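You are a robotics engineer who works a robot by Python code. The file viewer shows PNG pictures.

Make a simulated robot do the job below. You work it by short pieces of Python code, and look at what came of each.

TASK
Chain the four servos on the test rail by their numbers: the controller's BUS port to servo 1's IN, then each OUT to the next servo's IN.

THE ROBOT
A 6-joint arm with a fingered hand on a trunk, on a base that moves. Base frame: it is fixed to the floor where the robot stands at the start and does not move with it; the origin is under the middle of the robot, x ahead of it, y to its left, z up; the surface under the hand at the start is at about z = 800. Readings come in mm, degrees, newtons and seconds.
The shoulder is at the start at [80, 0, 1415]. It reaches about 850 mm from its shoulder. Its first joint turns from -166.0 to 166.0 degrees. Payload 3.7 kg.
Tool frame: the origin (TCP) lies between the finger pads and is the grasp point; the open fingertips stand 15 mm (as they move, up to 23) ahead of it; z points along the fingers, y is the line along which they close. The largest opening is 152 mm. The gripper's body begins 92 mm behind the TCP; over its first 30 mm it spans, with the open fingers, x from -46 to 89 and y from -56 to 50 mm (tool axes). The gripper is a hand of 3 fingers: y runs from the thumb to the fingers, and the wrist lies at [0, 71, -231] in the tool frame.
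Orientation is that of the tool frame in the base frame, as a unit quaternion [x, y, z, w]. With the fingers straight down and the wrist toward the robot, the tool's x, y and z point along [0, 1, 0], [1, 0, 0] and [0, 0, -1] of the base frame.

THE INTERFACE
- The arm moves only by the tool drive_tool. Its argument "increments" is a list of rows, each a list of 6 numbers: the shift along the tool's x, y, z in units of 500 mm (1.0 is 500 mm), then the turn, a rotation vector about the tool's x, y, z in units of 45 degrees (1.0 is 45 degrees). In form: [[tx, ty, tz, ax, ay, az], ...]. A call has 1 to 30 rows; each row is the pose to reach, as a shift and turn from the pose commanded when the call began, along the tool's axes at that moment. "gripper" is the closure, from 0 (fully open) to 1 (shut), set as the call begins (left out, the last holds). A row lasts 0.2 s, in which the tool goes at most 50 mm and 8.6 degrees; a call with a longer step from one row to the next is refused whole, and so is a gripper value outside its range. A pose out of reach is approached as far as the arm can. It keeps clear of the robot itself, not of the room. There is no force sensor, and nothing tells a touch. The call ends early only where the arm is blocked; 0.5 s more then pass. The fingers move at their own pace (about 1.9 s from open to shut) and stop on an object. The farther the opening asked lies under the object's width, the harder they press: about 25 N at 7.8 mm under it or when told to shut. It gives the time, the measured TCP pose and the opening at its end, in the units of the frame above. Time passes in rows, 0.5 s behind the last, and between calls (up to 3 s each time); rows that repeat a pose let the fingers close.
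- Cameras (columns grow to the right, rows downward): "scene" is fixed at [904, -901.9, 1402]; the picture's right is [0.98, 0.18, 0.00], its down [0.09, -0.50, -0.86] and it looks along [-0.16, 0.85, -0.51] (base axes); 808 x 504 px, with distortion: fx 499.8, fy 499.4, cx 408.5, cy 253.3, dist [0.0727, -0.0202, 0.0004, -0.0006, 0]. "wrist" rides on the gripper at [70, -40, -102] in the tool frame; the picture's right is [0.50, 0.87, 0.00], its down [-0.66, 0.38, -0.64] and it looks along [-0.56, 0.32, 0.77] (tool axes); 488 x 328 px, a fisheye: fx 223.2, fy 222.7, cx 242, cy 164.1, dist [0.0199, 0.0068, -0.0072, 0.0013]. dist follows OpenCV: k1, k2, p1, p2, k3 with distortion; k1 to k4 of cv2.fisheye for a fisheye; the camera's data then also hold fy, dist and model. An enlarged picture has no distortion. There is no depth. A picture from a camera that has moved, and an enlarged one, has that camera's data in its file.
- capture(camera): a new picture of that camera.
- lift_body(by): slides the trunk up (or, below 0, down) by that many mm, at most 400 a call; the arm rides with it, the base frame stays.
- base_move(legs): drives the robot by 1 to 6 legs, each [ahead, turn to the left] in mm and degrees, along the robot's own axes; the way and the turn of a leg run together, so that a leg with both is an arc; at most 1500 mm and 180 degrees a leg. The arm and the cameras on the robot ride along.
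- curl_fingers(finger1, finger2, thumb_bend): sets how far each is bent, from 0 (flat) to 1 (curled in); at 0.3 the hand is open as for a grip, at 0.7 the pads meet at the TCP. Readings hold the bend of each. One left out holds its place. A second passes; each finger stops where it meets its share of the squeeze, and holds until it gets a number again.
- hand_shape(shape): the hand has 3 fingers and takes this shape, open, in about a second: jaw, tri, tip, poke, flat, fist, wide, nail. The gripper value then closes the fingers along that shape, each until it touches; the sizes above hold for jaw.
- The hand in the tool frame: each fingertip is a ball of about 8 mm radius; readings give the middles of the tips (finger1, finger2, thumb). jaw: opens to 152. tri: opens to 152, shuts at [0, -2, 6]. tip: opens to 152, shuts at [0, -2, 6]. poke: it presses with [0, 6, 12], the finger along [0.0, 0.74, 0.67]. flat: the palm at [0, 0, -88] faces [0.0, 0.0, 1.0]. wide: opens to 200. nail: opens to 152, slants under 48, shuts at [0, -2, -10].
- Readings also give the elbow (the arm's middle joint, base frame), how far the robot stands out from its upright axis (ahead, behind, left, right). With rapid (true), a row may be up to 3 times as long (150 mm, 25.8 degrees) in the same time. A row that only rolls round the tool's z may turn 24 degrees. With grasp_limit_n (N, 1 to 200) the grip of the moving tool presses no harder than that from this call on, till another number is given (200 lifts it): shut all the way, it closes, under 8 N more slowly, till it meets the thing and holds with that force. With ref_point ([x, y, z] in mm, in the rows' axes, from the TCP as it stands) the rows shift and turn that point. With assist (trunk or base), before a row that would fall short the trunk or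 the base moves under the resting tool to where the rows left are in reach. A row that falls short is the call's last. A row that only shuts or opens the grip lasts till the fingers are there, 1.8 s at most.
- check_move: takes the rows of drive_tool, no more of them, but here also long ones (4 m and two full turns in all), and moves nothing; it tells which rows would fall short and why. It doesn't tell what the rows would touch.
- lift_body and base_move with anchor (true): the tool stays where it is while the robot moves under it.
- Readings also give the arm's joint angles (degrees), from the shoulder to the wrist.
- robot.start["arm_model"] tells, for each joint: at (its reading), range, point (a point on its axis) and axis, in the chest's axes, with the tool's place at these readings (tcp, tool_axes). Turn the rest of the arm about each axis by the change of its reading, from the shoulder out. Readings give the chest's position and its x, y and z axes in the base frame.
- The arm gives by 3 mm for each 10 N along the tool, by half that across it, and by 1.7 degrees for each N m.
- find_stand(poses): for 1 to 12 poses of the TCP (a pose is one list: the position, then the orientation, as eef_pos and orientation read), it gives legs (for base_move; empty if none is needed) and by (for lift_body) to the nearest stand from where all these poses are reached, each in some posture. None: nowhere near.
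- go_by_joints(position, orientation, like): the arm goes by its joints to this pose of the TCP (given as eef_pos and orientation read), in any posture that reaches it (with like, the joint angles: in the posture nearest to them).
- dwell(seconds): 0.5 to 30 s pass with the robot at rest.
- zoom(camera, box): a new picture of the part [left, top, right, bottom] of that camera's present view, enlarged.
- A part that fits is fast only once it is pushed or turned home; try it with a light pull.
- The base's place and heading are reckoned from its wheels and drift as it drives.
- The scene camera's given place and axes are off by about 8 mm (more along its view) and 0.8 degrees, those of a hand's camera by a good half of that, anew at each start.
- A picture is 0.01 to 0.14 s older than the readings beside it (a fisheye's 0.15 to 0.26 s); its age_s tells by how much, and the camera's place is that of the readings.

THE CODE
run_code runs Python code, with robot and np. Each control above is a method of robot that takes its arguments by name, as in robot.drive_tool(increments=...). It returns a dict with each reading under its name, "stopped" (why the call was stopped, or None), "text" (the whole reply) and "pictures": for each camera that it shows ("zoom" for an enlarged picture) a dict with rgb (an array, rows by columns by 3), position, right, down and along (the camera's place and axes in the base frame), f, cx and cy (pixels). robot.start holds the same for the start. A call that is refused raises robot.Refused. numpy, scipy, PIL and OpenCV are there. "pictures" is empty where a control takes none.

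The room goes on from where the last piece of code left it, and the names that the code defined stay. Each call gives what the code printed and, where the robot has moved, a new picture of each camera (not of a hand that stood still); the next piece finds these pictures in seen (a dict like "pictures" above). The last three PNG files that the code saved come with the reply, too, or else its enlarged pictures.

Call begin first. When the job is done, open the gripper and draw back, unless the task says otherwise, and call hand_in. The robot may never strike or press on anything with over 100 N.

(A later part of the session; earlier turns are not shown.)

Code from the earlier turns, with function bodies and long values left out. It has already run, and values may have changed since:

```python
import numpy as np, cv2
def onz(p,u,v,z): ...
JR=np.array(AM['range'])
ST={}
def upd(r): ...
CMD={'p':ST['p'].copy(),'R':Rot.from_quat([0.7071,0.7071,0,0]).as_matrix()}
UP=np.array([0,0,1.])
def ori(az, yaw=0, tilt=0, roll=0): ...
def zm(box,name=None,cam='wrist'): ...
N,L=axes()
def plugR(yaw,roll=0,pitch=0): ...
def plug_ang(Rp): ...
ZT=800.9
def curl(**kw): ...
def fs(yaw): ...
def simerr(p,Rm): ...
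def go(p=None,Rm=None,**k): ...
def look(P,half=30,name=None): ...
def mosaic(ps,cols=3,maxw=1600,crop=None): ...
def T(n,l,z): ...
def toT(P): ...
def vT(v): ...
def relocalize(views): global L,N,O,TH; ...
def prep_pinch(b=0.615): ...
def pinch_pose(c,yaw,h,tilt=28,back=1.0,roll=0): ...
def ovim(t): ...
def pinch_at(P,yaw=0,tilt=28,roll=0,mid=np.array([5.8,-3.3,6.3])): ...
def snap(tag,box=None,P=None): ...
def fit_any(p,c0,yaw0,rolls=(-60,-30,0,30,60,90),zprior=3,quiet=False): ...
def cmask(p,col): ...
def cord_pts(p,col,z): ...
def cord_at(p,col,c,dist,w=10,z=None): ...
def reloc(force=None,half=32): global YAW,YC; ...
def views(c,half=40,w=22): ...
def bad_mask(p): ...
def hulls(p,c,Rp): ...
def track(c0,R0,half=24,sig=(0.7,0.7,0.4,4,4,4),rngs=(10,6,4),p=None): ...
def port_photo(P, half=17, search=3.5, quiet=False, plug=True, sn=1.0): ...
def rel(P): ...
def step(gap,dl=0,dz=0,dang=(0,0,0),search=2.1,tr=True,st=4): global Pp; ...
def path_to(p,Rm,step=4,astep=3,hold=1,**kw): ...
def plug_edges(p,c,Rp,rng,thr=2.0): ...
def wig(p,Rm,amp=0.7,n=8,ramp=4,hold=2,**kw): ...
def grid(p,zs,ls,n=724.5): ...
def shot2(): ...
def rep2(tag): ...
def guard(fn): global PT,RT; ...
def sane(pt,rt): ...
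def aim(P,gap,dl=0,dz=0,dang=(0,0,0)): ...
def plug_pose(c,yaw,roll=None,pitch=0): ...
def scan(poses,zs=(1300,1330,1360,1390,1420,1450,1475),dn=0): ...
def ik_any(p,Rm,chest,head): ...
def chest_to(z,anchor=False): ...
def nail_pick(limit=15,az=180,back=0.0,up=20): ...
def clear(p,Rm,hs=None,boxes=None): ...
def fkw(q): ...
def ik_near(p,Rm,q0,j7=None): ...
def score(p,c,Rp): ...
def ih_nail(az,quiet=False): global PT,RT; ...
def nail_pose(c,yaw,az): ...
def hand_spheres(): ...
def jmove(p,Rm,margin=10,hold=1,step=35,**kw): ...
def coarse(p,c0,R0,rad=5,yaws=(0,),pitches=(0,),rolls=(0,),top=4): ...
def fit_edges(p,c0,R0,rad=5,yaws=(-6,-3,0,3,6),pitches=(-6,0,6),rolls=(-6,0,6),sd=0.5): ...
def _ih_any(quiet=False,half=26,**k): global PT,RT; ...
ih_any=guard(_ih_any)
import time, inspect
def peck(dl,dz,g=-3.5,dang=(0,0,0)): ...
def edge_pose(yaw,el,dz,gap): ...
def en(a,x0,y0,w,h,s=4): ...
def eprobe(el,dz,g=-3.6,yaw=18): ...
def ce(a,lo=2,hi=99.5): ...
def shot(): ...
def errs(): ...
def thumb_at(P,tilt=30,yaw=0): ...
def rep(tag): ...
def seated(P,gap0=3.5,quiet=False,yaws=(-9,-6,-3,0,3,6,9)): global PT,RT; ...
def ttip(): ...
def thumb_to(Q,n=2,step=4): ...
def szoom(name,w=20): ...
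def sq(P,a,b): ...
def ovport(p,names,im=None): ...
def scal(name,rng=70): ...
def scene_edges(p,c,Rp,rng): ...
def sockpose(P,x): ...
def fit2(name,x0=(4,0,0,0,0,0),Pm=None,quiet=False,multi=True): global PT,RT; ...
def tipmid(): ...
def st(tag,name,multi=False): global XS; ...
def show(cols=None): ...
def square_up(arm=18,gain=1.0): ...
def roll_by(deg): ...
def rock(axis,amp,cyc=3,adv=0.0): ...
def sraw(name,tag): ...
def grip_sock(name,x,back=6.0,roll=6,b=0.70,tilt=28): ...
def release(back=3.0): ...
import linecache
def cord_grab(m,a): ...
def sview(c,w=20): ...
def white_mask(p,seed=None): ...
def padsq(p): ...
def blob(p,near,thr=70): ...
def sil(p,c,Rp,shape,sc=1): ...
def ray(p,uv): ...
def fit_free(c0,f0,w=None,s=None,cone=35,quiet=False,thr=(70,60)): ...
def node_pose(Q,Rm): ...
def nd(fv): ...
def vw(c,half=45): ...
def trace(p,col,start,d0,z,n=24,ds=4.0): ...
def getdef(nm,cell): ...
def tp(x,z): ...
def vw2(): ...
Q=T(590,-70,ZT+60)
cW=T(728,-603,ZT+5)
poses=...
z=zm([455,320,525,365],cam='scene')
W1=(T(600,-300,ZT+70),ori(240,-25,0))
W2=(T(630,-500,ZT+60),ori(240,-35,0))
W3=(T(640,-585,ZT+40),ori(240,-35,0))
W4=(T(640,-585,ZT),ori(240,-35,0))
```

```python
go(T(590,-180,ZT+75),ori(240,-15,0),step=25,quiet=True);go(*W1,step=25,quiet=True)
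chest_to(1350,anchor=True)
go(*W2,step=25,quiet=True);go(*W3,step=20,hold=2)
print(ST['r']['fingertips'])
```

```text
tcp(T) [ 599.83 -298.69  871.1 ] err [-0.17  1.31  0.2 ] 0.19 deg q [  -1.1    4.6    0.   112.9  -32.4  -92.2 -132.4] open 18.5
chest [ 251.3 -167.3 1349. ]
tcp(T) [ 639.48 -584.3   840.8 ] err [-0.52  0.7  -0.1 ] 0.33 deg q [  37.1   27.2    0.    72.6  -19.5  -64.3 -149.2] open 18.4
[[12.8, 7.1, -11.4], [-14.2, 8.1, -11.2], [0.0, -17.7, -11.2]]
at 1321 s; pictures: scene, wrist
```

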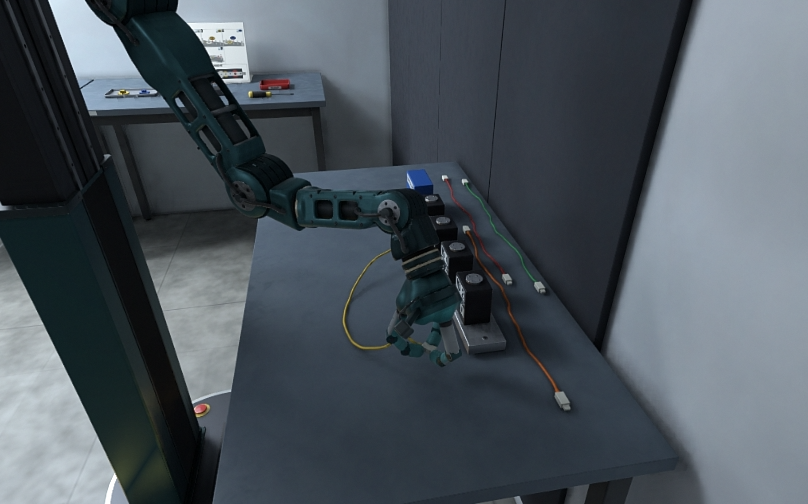

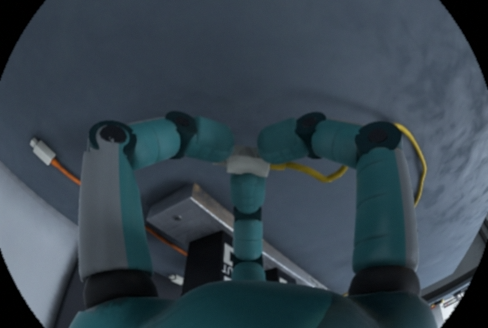

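```python
go(T(650,-590,ZT+10),ori(240,-24,0),step=10,quiet=True);go(T(650,-590,ZT+0.6),step=4,hold=1,quiet=True)
go(CMD['p'],hold=5,gripper=0.72,grasp_limit_n=30,quiet=True)
go(CMD['p']+UP*45,step=10,hold=1,gripper=0.6,quiet=True)
YC=T(650,-590,ZT+5);YAW=-24
go(*pinch_pose(YC,-15,50,tilt=15),quiet=True)
upd(robot.hand_shape(shape='jaw'));prep_pinch(0.58)
go(*pinch_pose(YC,-15,36,tilt=12),hold=2,quiet=True)
t=reloc(half=34)
pr=look(T(735,-575,ZT+12),45)
mosaic([ovim(t),pr,sview(YC,40)],3,1800)
```

```text
tips [[28.0, 16.1, 6.1], [-99.0, 57.3, -11.9], [-0.6, -33.7, 5.9]] [0.57, 0.03, 0.57]
plug [ 657.5  -589.75  804.72] [-81.05   2.11  -0.37] 0.026 1.0
at 1336 s; pictures: scene, wrist, m161.png
```

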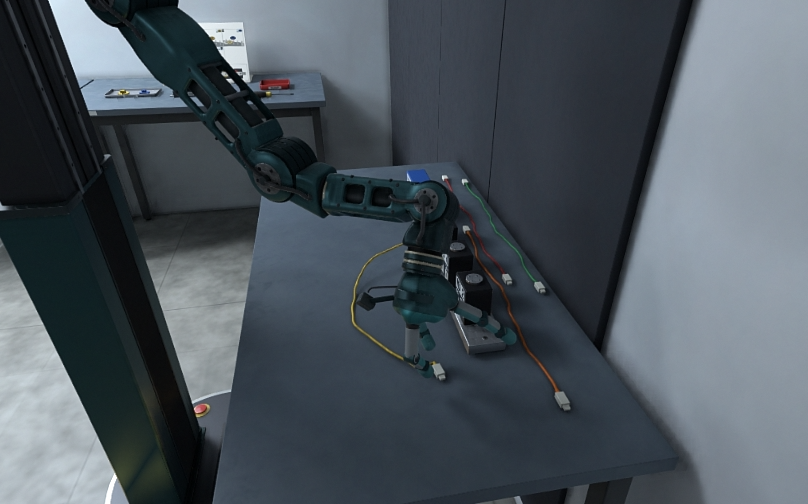

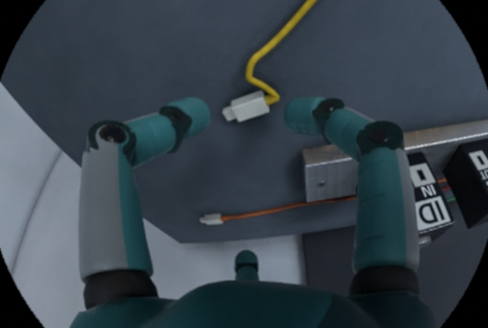

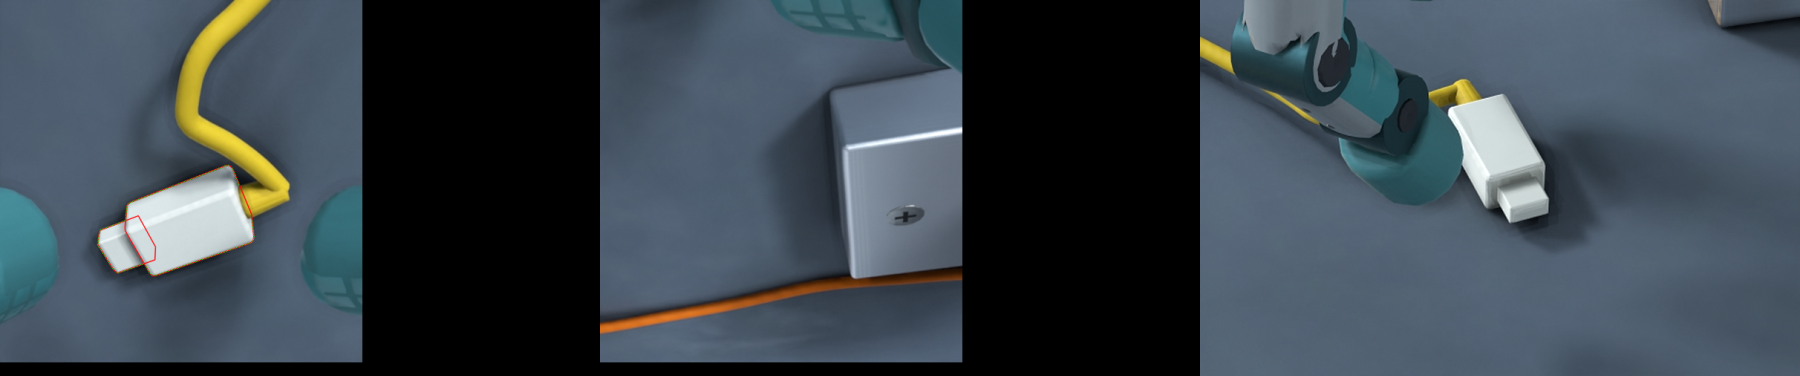

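```python
k=488/362
print('bottom front corner',toT(onz(pr,(831-600)*k,92*k,ZT)),'top front',toT(onz(pr,(843-600)*k,146*k,821)),'top back',toT(onz(pr,(850-600)*k,277*k,821)))
p=look(YC-fs(YAW)[0]*10-N*20,55)
P_,ang=trace(p,'y',YC-fs(YAW)[0]*20,-N,ZT+4);print(np.round(ang));print(toT(P_[:14]).round(0))
scan([pinch_pose(YC,YAW,30,tilt=5),pinch_pose(YC,YAW,9,tilt=5),pinch_pose(YC,YAW,9,tilt=15),pinch_pose(T(716,-585,0),0,10,tilt=10),(T(728,-590,ZT+15),ori(150,0,8))],zs=(1250,1270,1290,1310,1340))
mosaic([p,pr],2)
```

```text
bottom front corner [ 719.11 -556.35  800.9 ] top front [ 715.38 -556.79  821.  ] top back [ 781.07 -557.53  821.  ]
[ 36.  37.  17.  46.  44.  43.  -3. -24. -31. -48. -61. -61. -59. -55. -54. -52. -51. -49. -49. -48. -48. -49. -69.]
[[ 654. -570.  805.]
 [ 651. -572.  805.]
 [ 648. -575.  805.]
 [ 644. -576.  805.]
 [ 641. -579.  805.]
 [ 638. -582.  805.]
 [ 636. -584.  805.]
 [ 632. -584.  805.]
 [ 628. -582.  805.]
 [ 624. -580.  805.]
 [ 622. -577.  805.]
 [ 620. -574.  805.]
 [ 618. -570.  805.]
 [ 616. -567.  805.]]
1250 [None, None, None, (48, -89, -89), (37, -85, -86)]
1270 [None, None, (26, -112, -10), (43, -85, -86), (30, -80, -83)]
1290 [None, None, None, (37, -80, -83), (13, -71, -76)]
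1310 [None, None, None, (27, -74, -79), None]
1340 [None, None, None, None, None]
at 1336 s; pictures: m162.png
```

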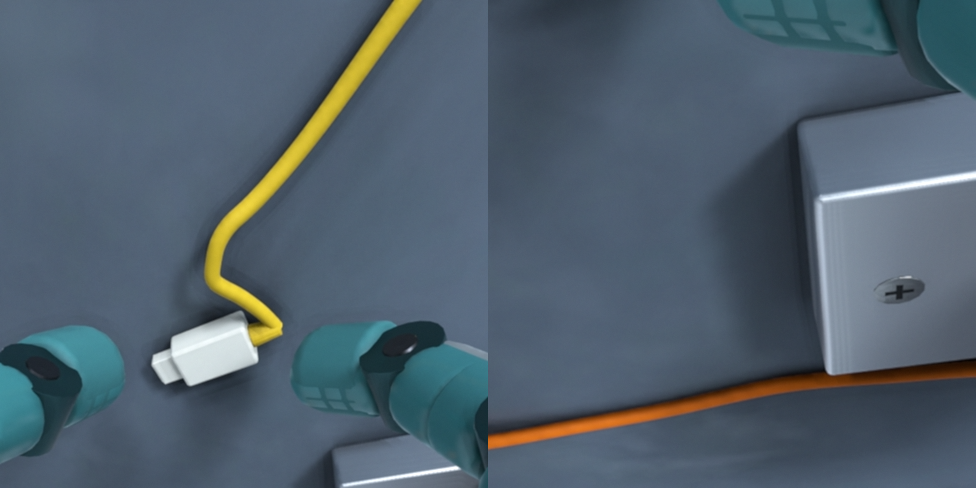

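```python
go(CMD['p']+UP*10,quiet=True)
chest_to(1275,anchor=True)
curl(finger1=0.3,finger2=0.0,thumb_bend=0.64)
BT=YC-fs(YAW)[0]*20;BT[2]=ZT
def ball(y_,h=10.3,gap=0): f_,s_=fs(y_);return BT+f_*29-s_*(15.3+gap)+UP*h
Rh=ori(150,-15,3);TT=np.array(ST['r']['fingertips'][2])
go(ball(YAW,28,4)-Rh@TT,Rh,hold=1,quiet=True);thumb_to(ball(YAW,11,4),2)
off=CMD['p']-ttip()
A=[];B=[]
for y_ in np.arange(YAW,-39,10): path_to(ball(y_,10.5)+off,Rh,hold=0)
vw(BT+N*15,45)
for y_ in np.arange(-35,1,9): path_to(ball(y_,10.5)+off,Rh,hold=0)
vw(BT+N*15,45);mosaic(A+B,2,1400)
```

```text
tcp(T) [ 654.5  -591.75  854.7 ] err [-1.36 -0.2  -0.14] 0.26 deg q [  34.5   38.     0.    72.5  -36.7 -104.3  -86.8] open 42.4
chest [ 252.3 -168.4 1277. ]
tips [[64.8, 36.6, 8.0], [-99.0, 57.3, -11.9], [0.2, -20.0, 6.1]] [0.35, 0.03, 0.64]
thumb at [-0.71  1.61  1.77] [0.0, -16.3, 4.2]
at 1351 s; pictures: scene, wrist, m163.png
```

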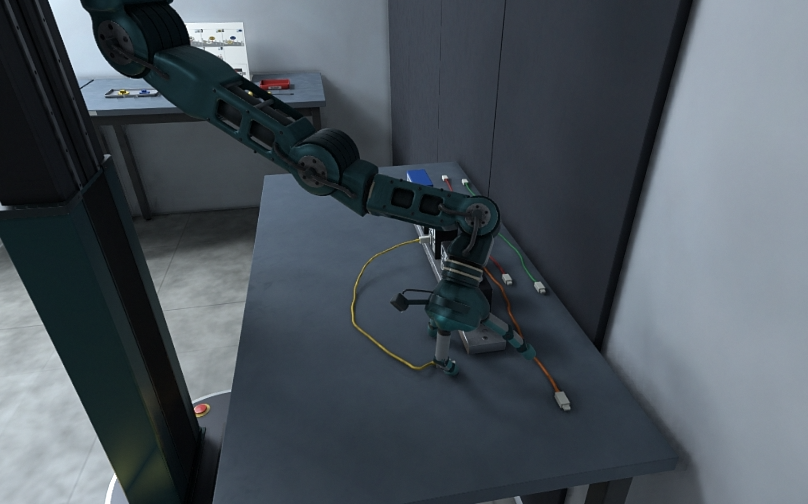

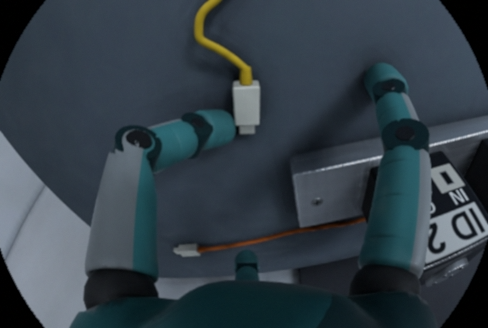

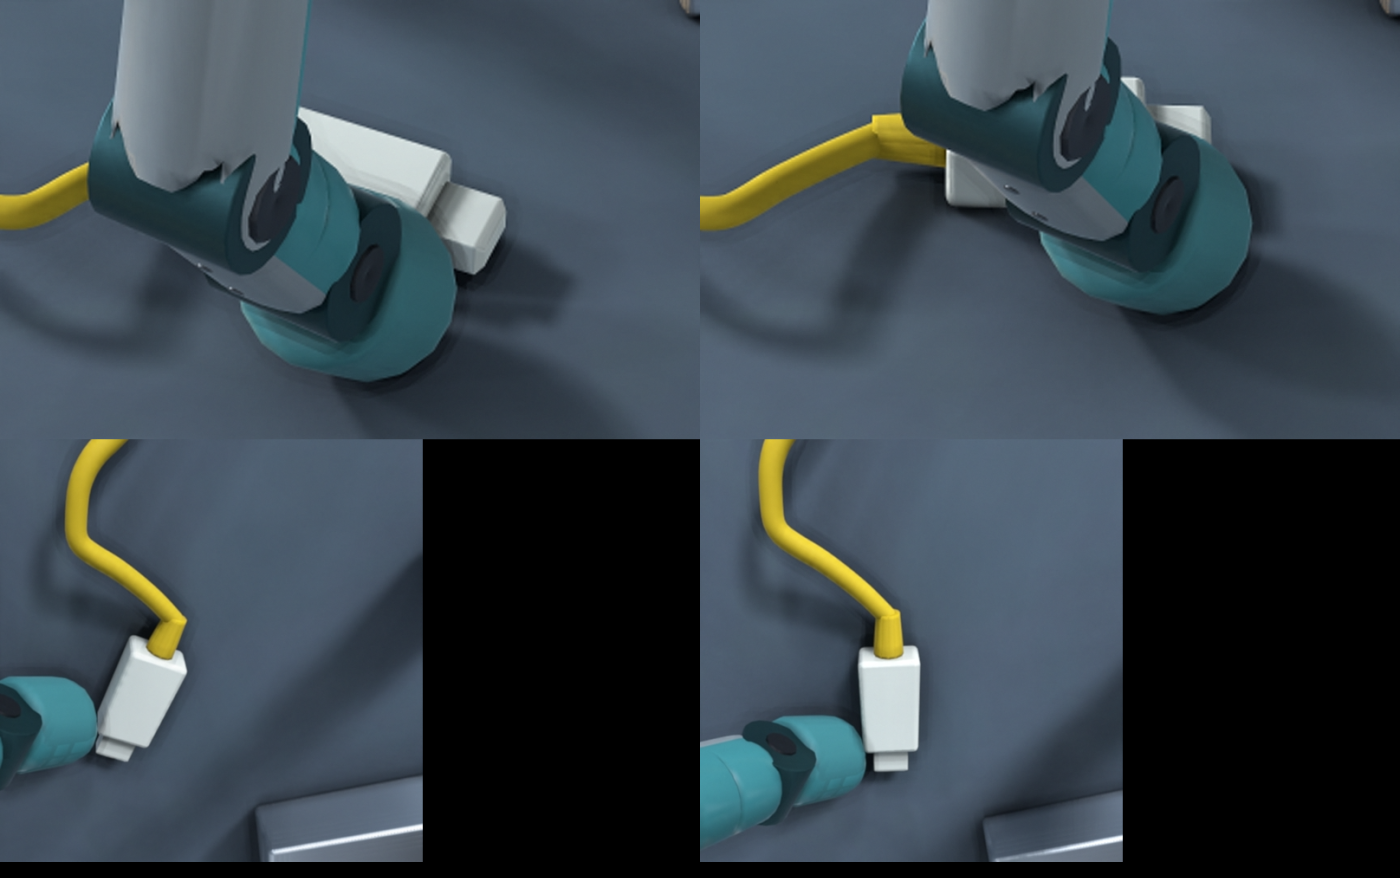

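```python
go(CMD['p']+UP*22-L*6,step=6,quiet=True)
curl(finger1=0.6,thumb_bend=0.6)
YC=T(674,-574,ZT+5);YAW=-12
go(*pinch_pose(YC,YAW,28,back=8,tilt=10),hold=2,quiet=True)
t=reloc(force=0,half=26)
pr=look(T(722,-560,ZT+8),22)
go(*pinch_pose(YC,YAW,22,back=8,tilt=10),hold=2,quiet=True)
t=reloc(force=0,half=26)
mosaic([ovim(t),pr],2)
```

```text
tips [[26.6, 16.0, 7.6], [-99.0, 57.3, -11.9], [-1.2, -26.8, 5.6]] [0.57, 0.03, 0.6]
plug [ 671.04 -573.9   805.3 ] [-10.76  -0.12  -1.11] 0.013 0.99
plug [ 670.59 -574.05  805.5 ] [-10.48  -0.29  -0.93] 0.014 1.0
at 1355 s; pictures: scene, wrist, m164.png
```

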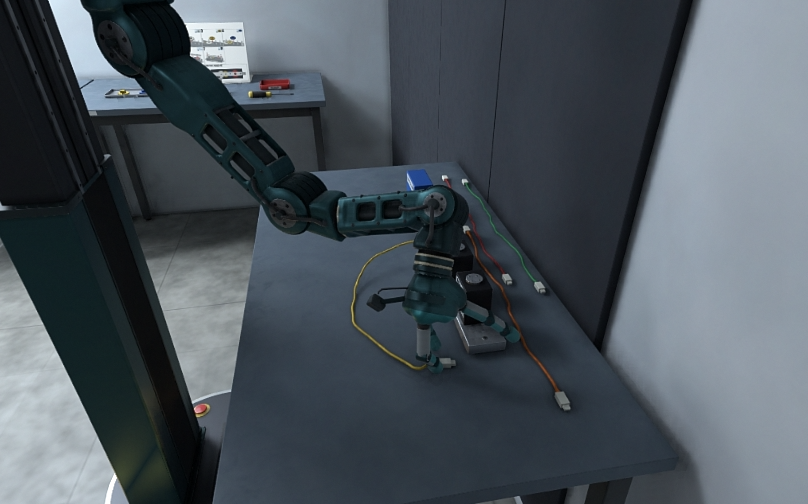

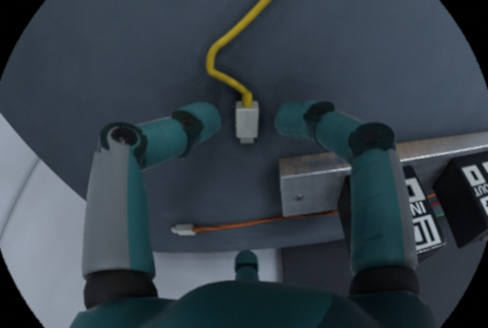

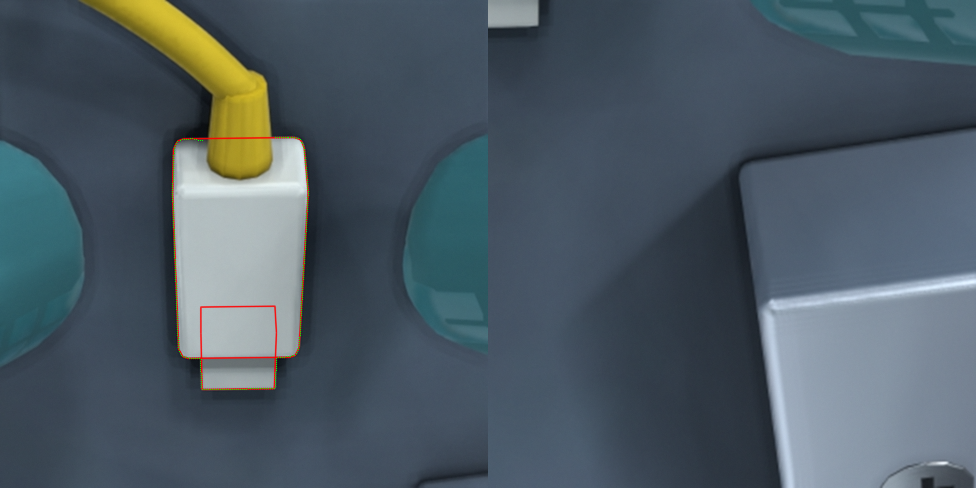

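```python
RC=onz(pr,738-488,163,ZT-0.5);print('corner',toT(RC))
go(*pinch_pose(YC,YAW,10.6,back=8,tilt=10),step=4,hold=2,quiet=True)
curl(finger1=0.668,thumb_bend=0.668)
A=[];B=[];vw(YC,26)
PT=(YC-CMD['p'])@CMD['R'];RT=CMD['R'].T@plugR(YAW,0)
go(CMD['p']+UP*1.5,hold=1,quiet=True)
t=ih_any()
cT=RC-N*3.0-L*9.0;cT[2]=ZT+6.5
path_to(*plug_pose(cT-N*22-L*3,0,0),step=5);t=ih_any();vw(cT-N*12,30)
mosaic(A+B,2,1400)
X,r=hand_spheres();P_=plug_pose(cT,0,0);print(toT(P_[0]+X@P_[1].T)[[0,1,4,8,9]],toT(RC))
```

```text
corner [ 719.26 -557.5   800.4 ]
tips [[15.3, 8.2, 6.0], [-99.0, 57.3, -11.9], [-0.5, -14.8, 6.0]] [0.66, 0.03, 0.66]
in hand [ 1.74  0.51 12.05] ang [-7.88  1.43 -0.9 ] rel [  2.65   1.89 -10.89] score 124 0.012
in hand [ 2.03  0.52 12.  ] ang [ 0.7  -0.04 -1.15] rel [  3.41   2.   -12.02] score 125 0.01
[[ 709.21 -552.29  811.64]
 [ 697.62 -534.72  827.17]
 [ 824.35 -573.07  855.1 ]
 [ 707.87 -579.95  812.93]
 [ 693.03 -595.49  828.43]] [ 719.26 -557.5   800.4 ]
at 1359 s; pictures: scene, wrist, m165.png
```

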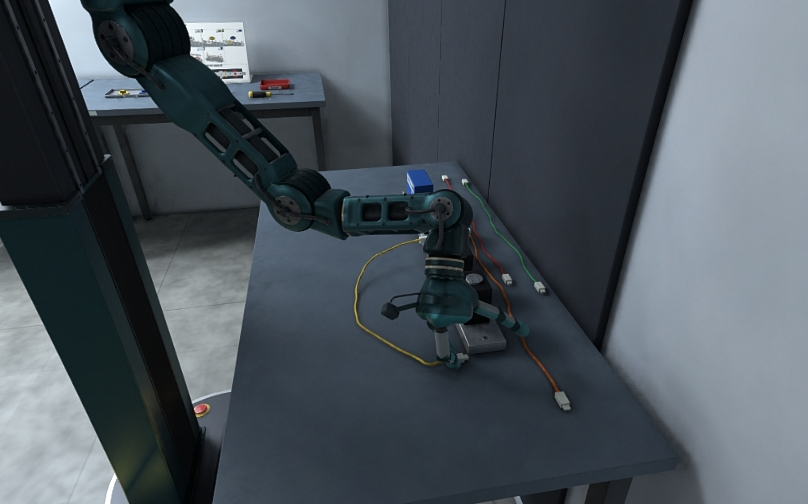

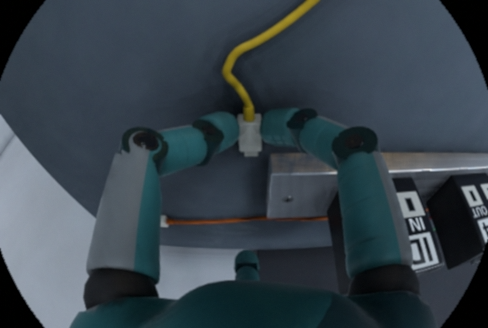

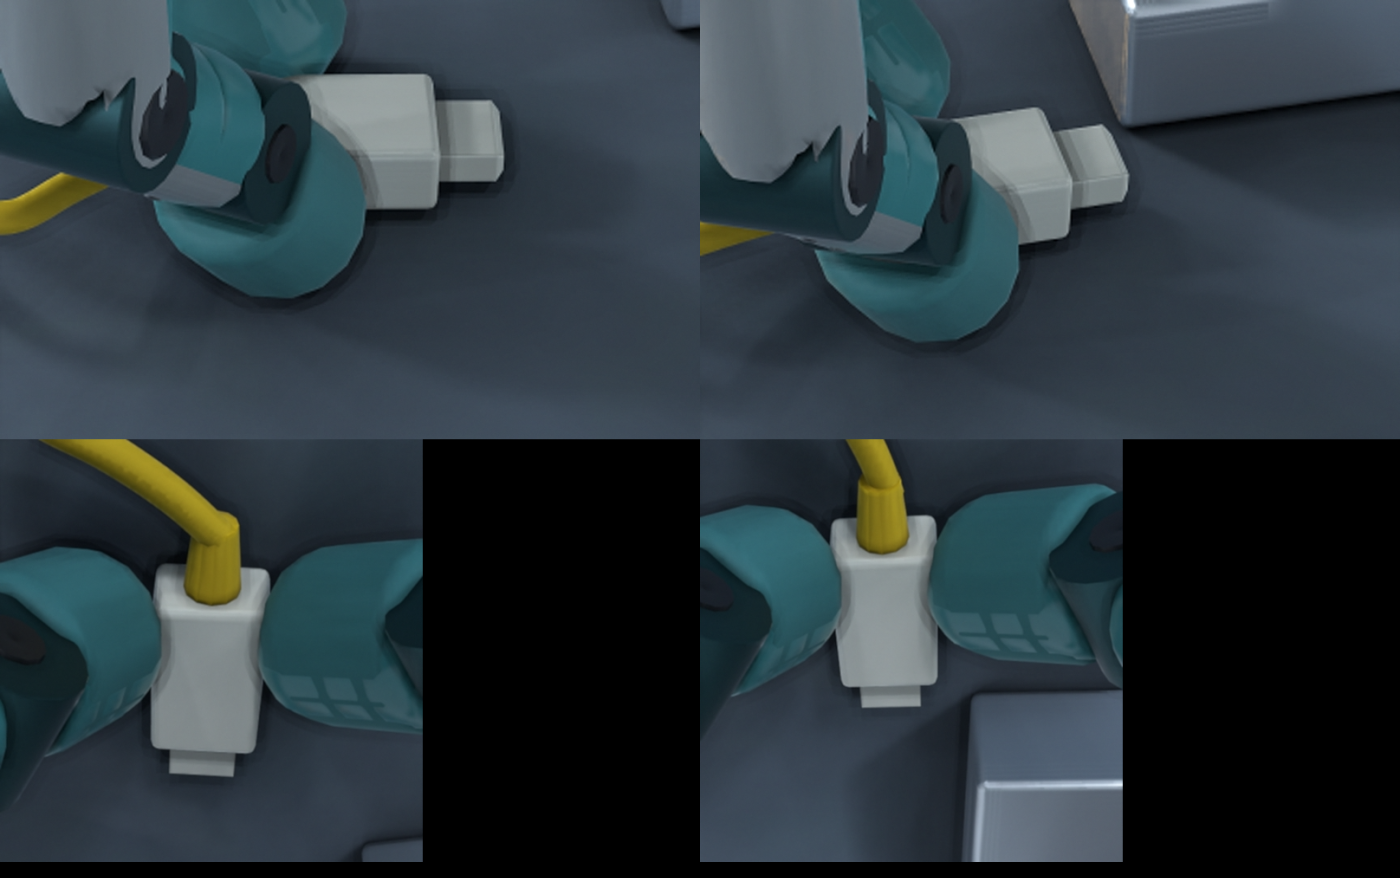

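```python
path_to(*plug_pose(cT-N*6-L*1,0,0),step=5,hold=0);path_to(*plug_pose(cT+N*0.7+L*0.5-UP*0.7,0,0),step=2.5,hold=1)
A=[];B=[];vw(cT,26);print(errs())
curl(finger1=0.56,thumb_bend=0.625)
go(CMD['p']+UP*8-N*2,step=4,hold=1,quiet=True)
YC=cT.copy();YC[2]=ZT+5;YAW=0
p=look(YC,26);c,Rp,info=fit_edges(p,YC,plugR(0,0),rad=3,yaws=(-6,0,6),pitches=(0,),rolls=(0,))[1:];print(vT(c-RC),plug_ang(Rp),info['score'])
A.append(sview(YC,20));B.append(ovim((p,c,Rp,None)));mosaic(A+B,2,1400)
```

```text
(array([-2.16, -0.75, -0.47]), array([-0.21,  0.23, -0.09]))
tips [[29.1, 16.4, 7.1], [-99.0, 57.3, -11.9], [-0.6, -24.0, 5.8]] [0.57, 0.03, 0.62]
[-4.86 -8.22  5.59] [7.44 1.19 0.07] 178.28569881191777
at 1364 s; pictures: scene, wrist, m166.png
```

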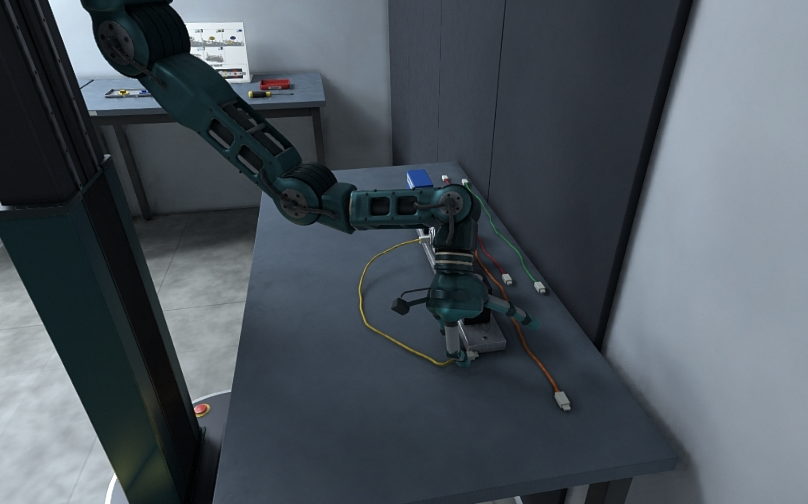

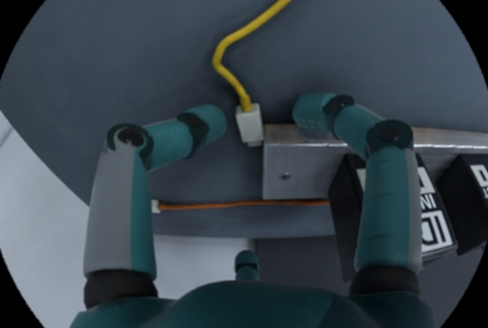

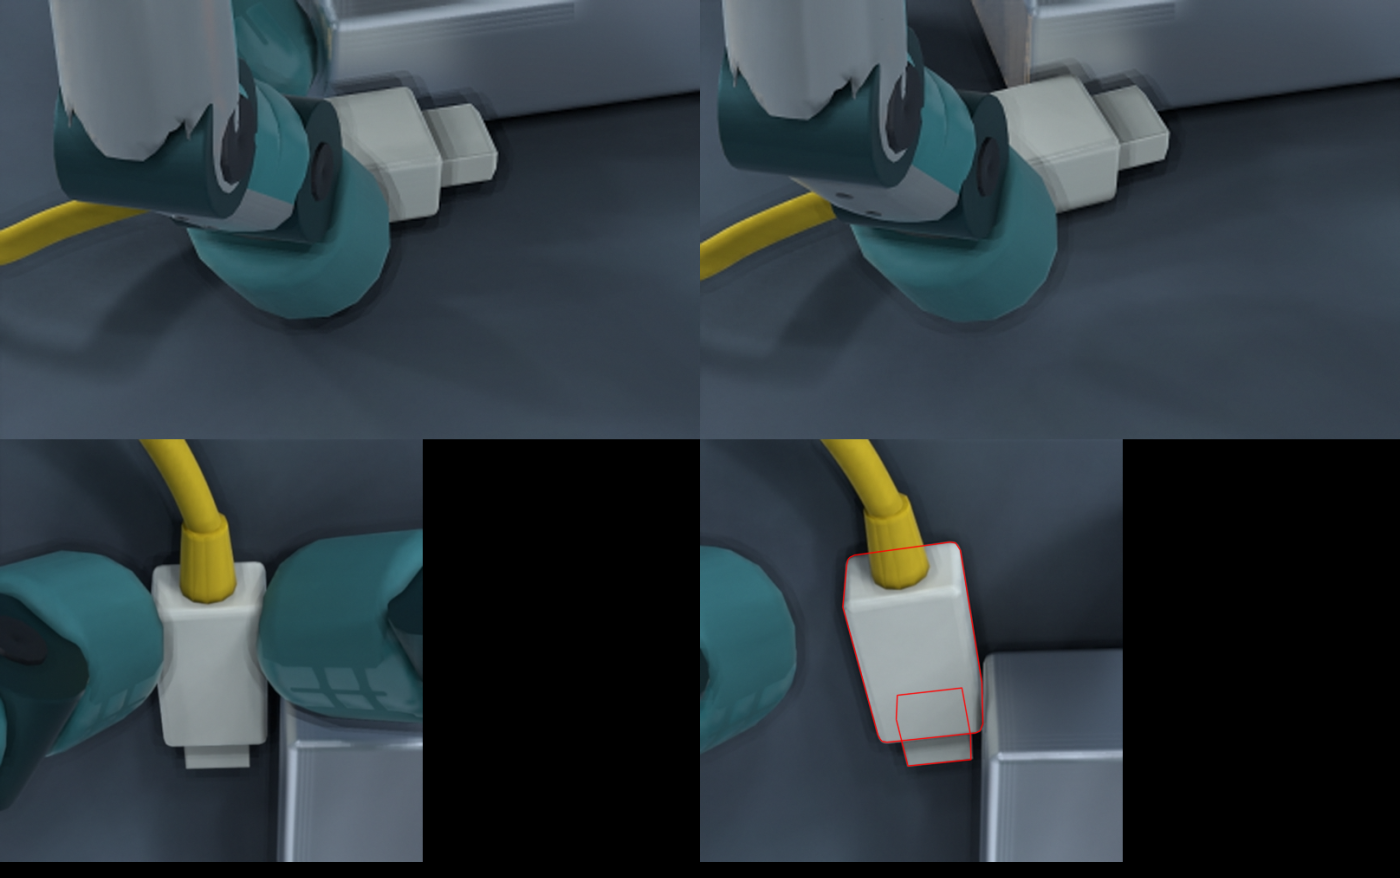

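```python
curl(finger1=0.0,thumb_bend=0.65)
WL=RC+L*0.3;WL[2]=ZT
def wp(x,z,dn=3.0): return WL+N*dn-L*x+UP*z
Rh=ori(150,0,8);TT=np.array(ST['r']['fingertips'][2])
go(wp(28,15)-Rh@TT,Rh,step=6,hold=1,quiet=True);thumb_to(wp(27,10.6),2)
A=[];B=[]
def vw3():
    A.append(sview(WL-L*10+UP*8,12)['rgb'][14:494,164:644]);B.append(look(WL-L*10+UP*8,24)['rgb'][4:484,4:484]);d=ttip()-WL;print('tip x %.1f z %.1f n %.1f'%(-d@L,d[2],d@N),errs()[0],ST['r']['fingertips'][2])
off=CMD['p']-ttip()
path_to(wp(19.5,10.3)+off,Rh,step=2);vw3()
path_to(wp(19,13.5)+off,Rh,step=1.5);vw3()
path_to(wp(18,16.8)+off,Rh,step=1.5);vw3()
mosaic(A+B,3)
```

```text
tips [[84.1, 48.6, -2.1], [-99.0, 57.3, -11.9], [0.6, -17.5, 6.5]] [0.2, 0.03, 0.66]
thumb at [-0.09 -0.11  0.85] [-0.5, -14.3, 3.3]
tip x 18.3 z 13.1 n 2.1 [-2.06  0.58 -0.96] [-0.2, -13.4, -0.5]
tip x 19.3 z 16.5 n 4.1 [-1.4  -3.18 -0.66] [-0.2, -10.7, -0.2]
tip x 14.1 z 20.7 n 4.1 [-1.57  0.61  0.54] [-0.1, -10.3, 0.1]
at 1373 s; pictures: scene, wrist, m167.png
```

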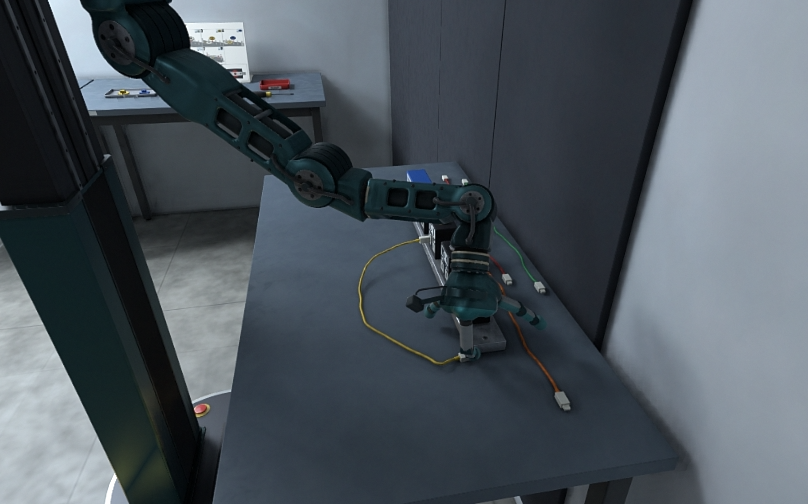

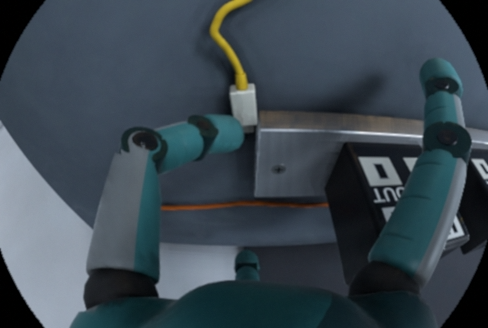

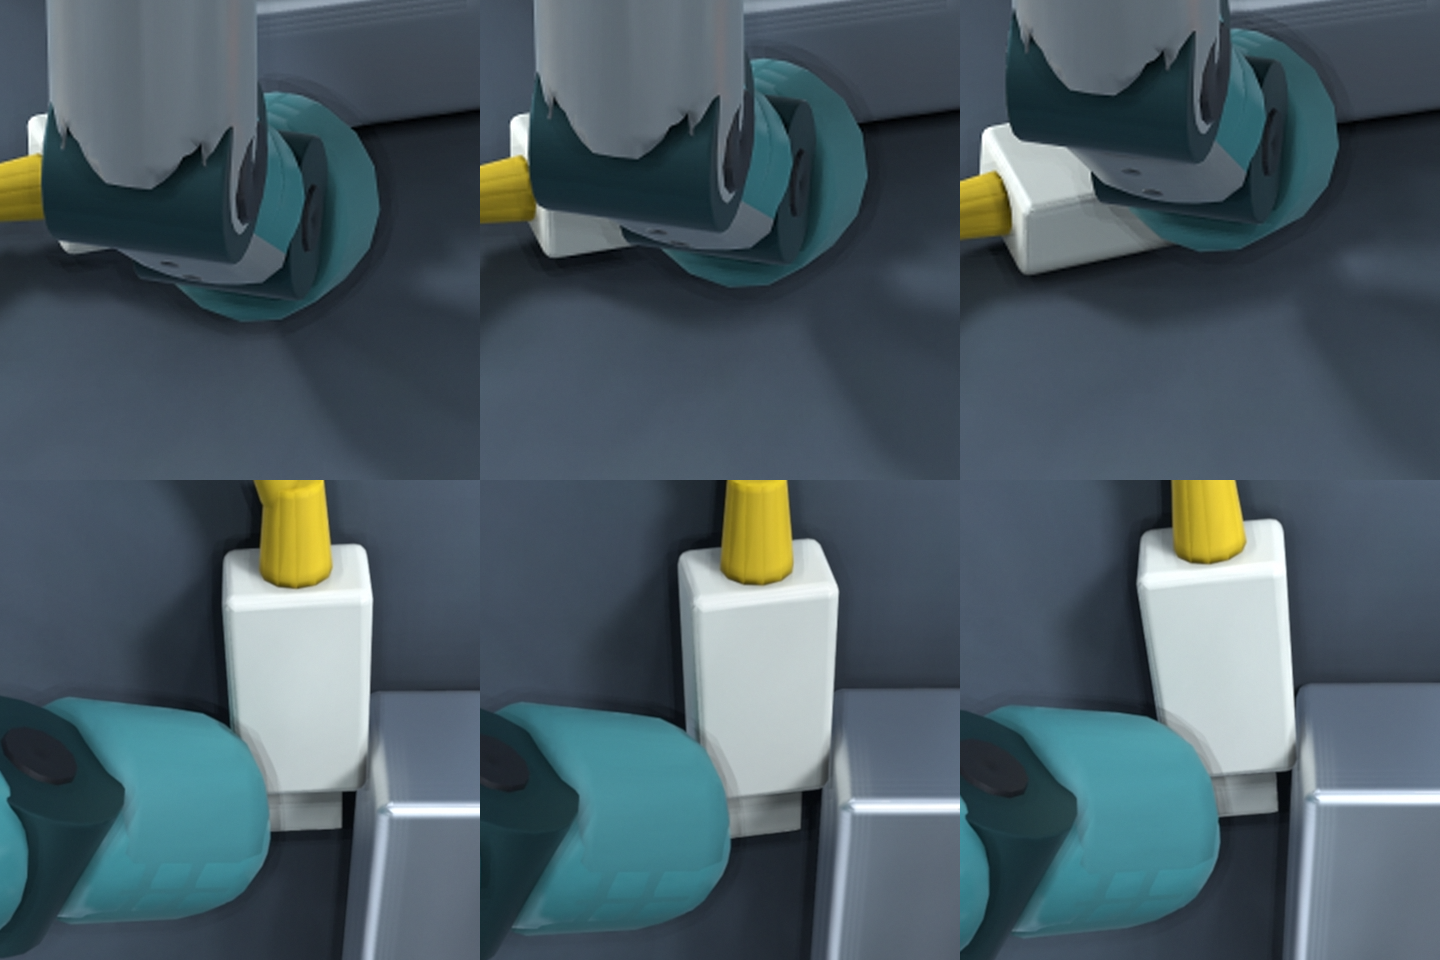

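```python
go(CMD['p']+UP*10-L*8,step=5,quiet=True);go(CMD['p']-N*20,step=8,hold=1,quiet=True)
def fitflat(c0,yaw0,roll=0,rad=4,half=26):
    p=look(c0,half);t=fit_edges(p,c0,plugR(yaw0,roll),rad=rad,yaws=(-8,0,8),pitches=(0,),rolls=(0,),sd=0.3);print('plug-RC',vT(t[1]-RC),plug_ang(t[2]),'score %.0f'%t[3]['score']);return t
t=fitflat(RC-N*6-L*8.5+UP*5.5,5);c,Rp=t[1:3]
bk=c-Rp[:,0]*12-Rp[:,1]*8.5;bk[2]=ZT+10.0
thumb_to(bk-N*12+UP*12,1);thumb_to(bk-N*12+UP*0.5,2)
A=[];B=[];vw3();off=CMD['p']-ttip()
e_=WL-L*15.0+UP*10.3
path_to(e_+N*(-7-7.5+3)+off,Rh,step=2.5);vw3()
mosaic(A+B,2)
```

```text
plug-RC [-6.64 -7.44  5.11] [ 5.32  0.16 -1.06] score 196
thumb at [1.45 1.58 1.58] [0.2, -13.9, 2.3]
thumb at [1.55 1.48 0.61] [0.3, -11.6, 1.4]
tip x 15.8 z 11.1 n -28.3 [-1.3  -0.26  0.48] [0.3, -11.6, 1.4]
tip x 17.2 z 8.3 n -13.2 [-3.06 -0.61  0.09] [-0.5, -13.3, 3.0]
at 1381 s; pictures: scene, wrist, m168.png
```

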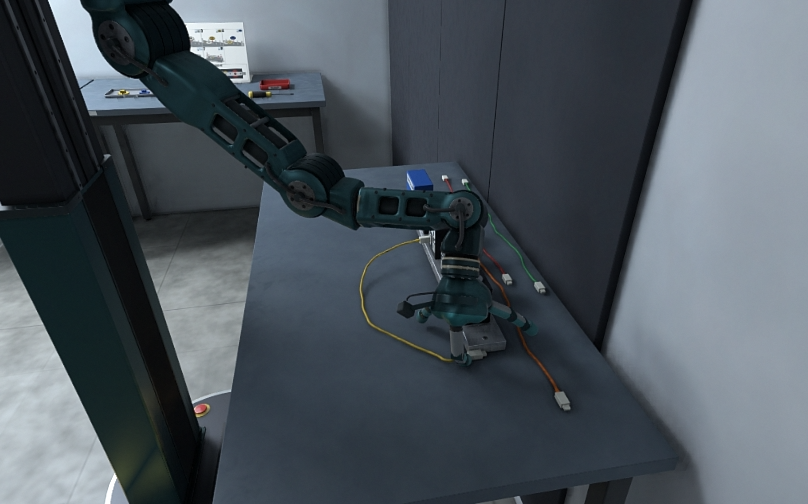

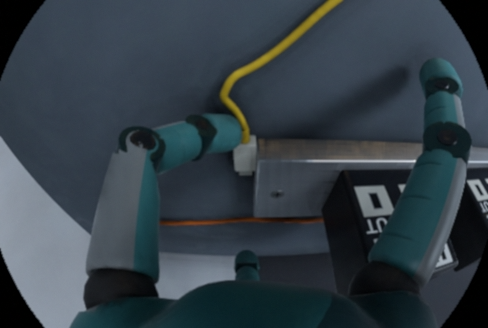

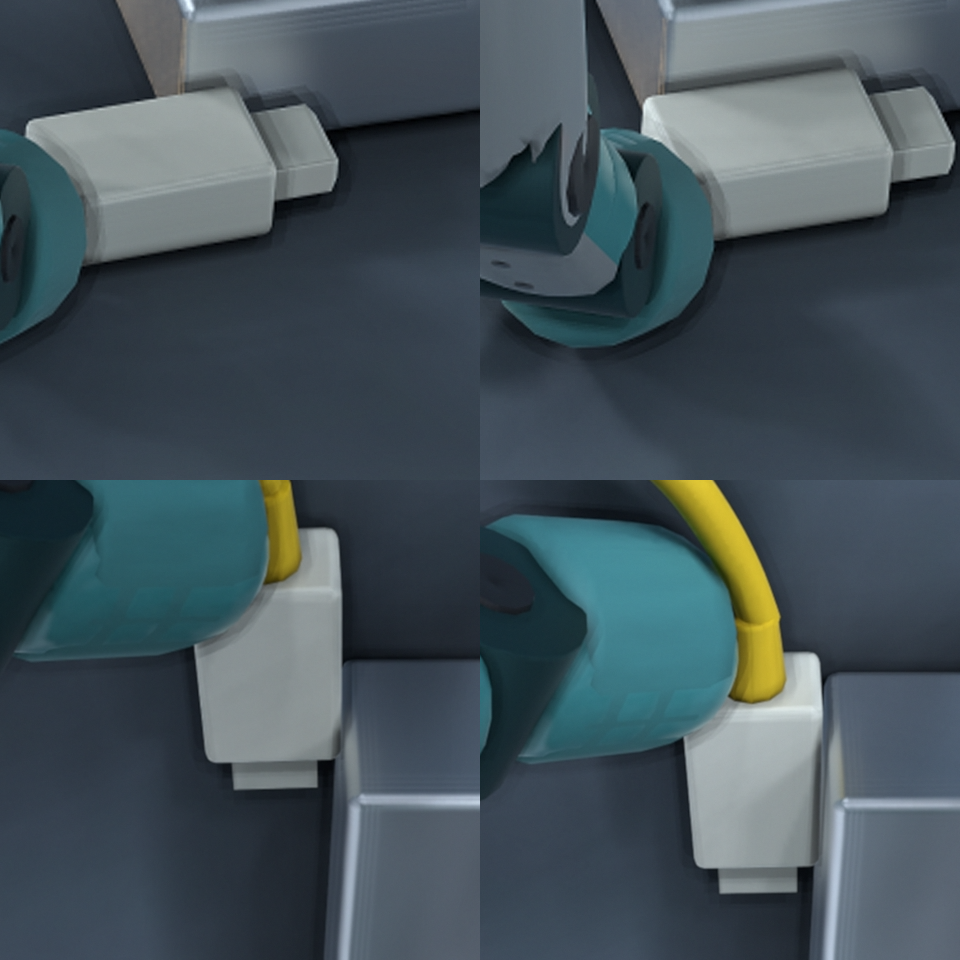

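```python
go(CMD['p']-N*4-L*5,step=4,quiet=True);go(CMD['p']+UP*30-L*5,step=10,quiet=True)
curl(finger1=0.0,finger2=0.55,thumb_bend=0.0);upd(robot.dwell(seconds=0.8));print(ST['r']['fingertips'])
def ftip(i): return ST['p']+ST['R']@np.array(ST['r']['fingertips'][i])
def fing_to(i,Q,n=2,step=4):
    for k in range(n):
        d=Q-ftip(i)
        if np.linalg.norm(d)<0.7:break
        go(CMD['p']+d,step=step,hold=2,quiet=True)
    print('finger at',vT(ftip(i)-Q),ST['r']['fingertips'][i])
Rh=ori(150,0,2);TT=np.array(ST['r']['fingertips'][1])
print(simerr(wp(27,10,10)-Rh@TT,Rh))
go(wp(30,28,10)-Rh@TT,Rh,step=8,hold=1,quiet=True)
t=fitflat(RC+N*8-L*8+UP*5.5,0);DN=(t[1]-WL)@N+0.5
fing_to(1,wp(27,14,DN),1);fing_to(1,wp(26,9.6,DN),2)
A=[];B=[]
def vw3(i=1):
    A.append(sview(WL-L*10+UP*8+N*8,12)['rgb'][14:494,164:644]);B.append(look(WL-L*10+UP*8+N*8,24)['rgb'][4:484,4:484]);d=ftip(i)-WL;print('tip x %.1f z %.1f n %.1f'%(-d@L,d[2],d@N),errs()[0],ST['r']['fingertips'][i])
off=CMD['p']-ftip(1)
path_to(wp(19.5,9.6,DN)+off,Rh,step=2);vw3()
path_to(wp(19,13.3,DN)+off,Rh,step=1.5);vw3()
path_to(wp(18,16.6,DN)+off,Rh,step=1.5);vw3()
mosaic(A+B,3)
```

```text
tips [[97.8, 55.9, -11.3], [-49.3, 27.7, 12.6], [0.2, -93.9, -1.6]] [0.05, 0.44, 0.07]
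[[97.8, 55.9, -11.3], [-34.1, 20.5, 7.4], [-0.6, -116.0, -14.9]]
(3.943840513819864e-13, array([ 30.37,  48.96,   0.  ,  42.12, -38.98, -89.24, -89.91]))
plug-RC [ 5.61 -9.01  3.11] [ 4.09  0.29 -2.16] score 152
finger at [-0.26 -1.69 -1.06] [-31.1, 17.6, 6.1]
finger at [0.59 2.24 0.04] [-31.1, 17.6, 6.1]
tip x 19.4 z 9.6 n 6.6 [-0.56  1.19  0.66] [-31.1, 17.6, 6.1]
tip x 19.8 z 13.2 n 6.0 [-1.15  0.28  0.56] [-31.1, 17.6, 6.1]
tip x 19.3 z 16.0 n 5.7 [-1.48 -0.17  0.06] [-31.1, 17.6, 6.1]
at 1393 s; pictures: scene, wrist, m169.png
```

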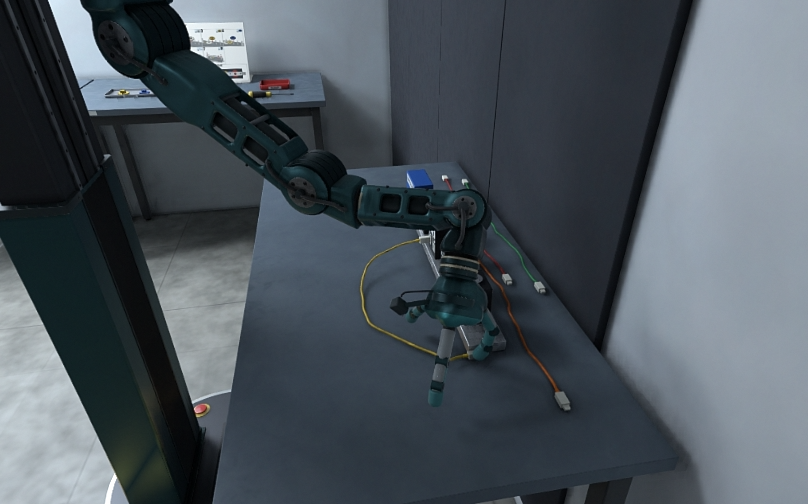

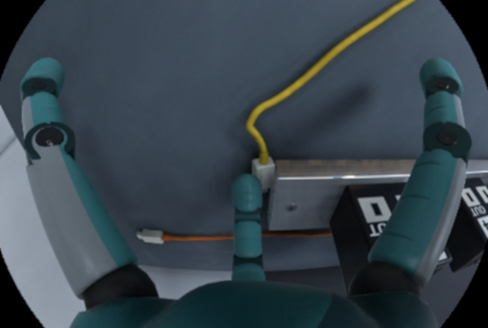

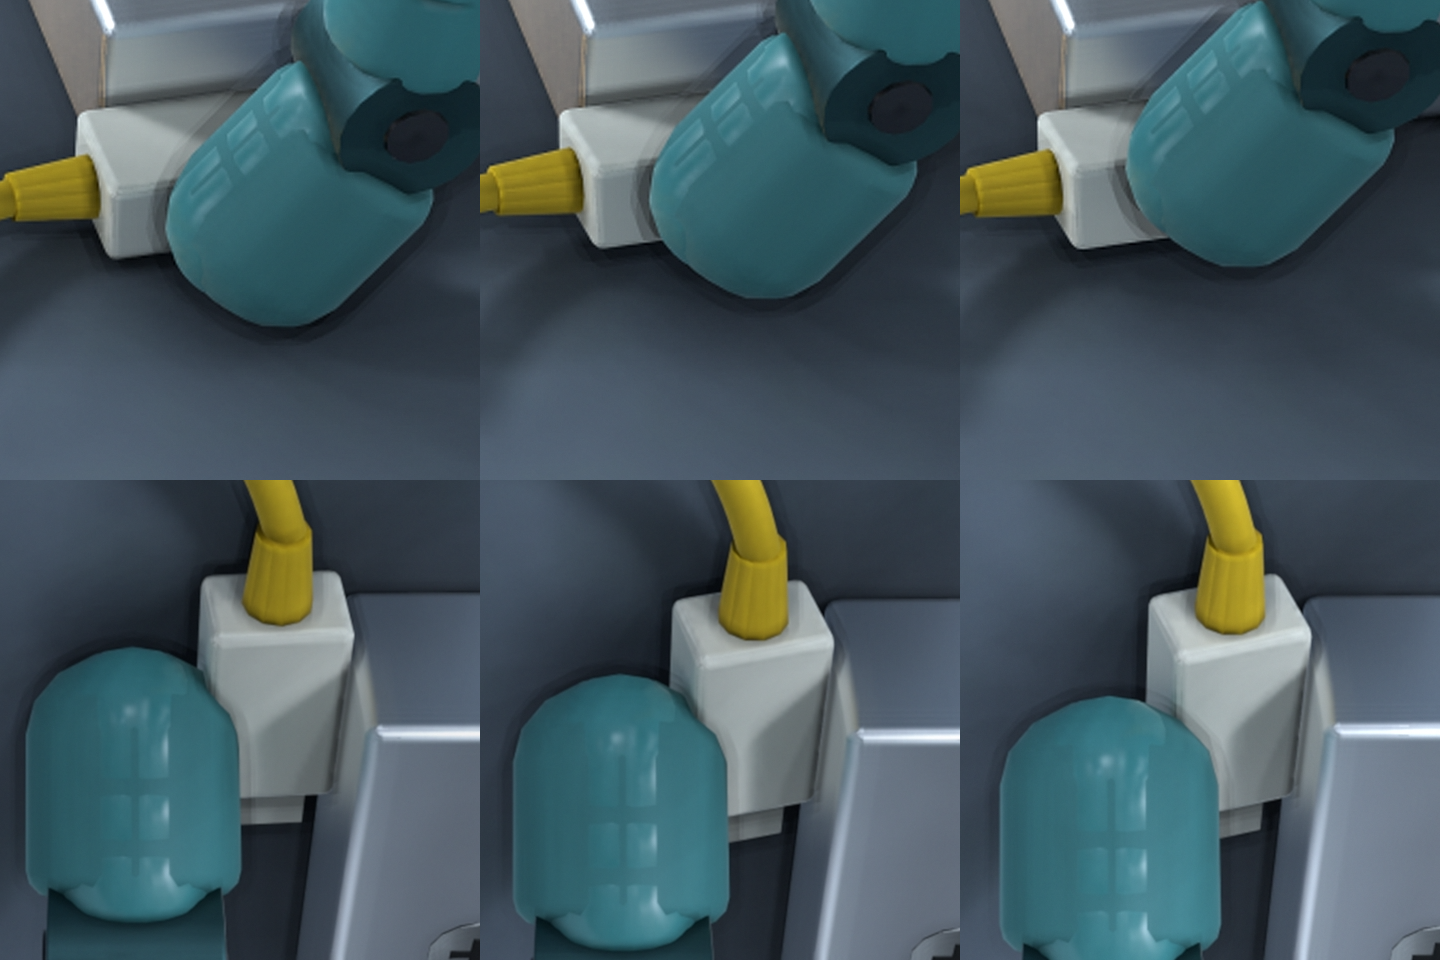

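```python
path_to(wp(24,14,DN)+off,Rh,step=3,hold=0);path_to(wp(23,9.3,DN)+off,Rh,step=3,hold=0)
A=[];B=[]
path_to(wp(16.5,9.3,DN)+off,Rh,step=2);vw3()
path_to(wp(16,13.3,DN)+off,Rh,step=1.5);vw3()
path_to(wp(15,16.6,DN)+off,Rh,step=1.5);vw3()
path_to(wp(13.5,19.2,DN)+off,Rh,step=1.5);vw3()
mosaic(A+B,4)
```

```text
tip x 18.9 z 9.6 n 5.6 [-1.52 -1.22  0.86] [-31.1, 17.6, 6.1]
tip x 19.2 z 13.0 n 5.2 [-2.   -1.86  0.36] [-31.1, 17.6, 6.1]
tip x 18.8 z 15.3 n 6.4 [-2.07 -3.04 -0.34] [-32.0, 18.7, 6.4]
tip x 16.7 z 22.2 n 7.2 [-1.28 -1.96  1.76] [-32.3, 18.3, 4.3]
at 1399 s; pictures: scene, wrist, m170.png
```

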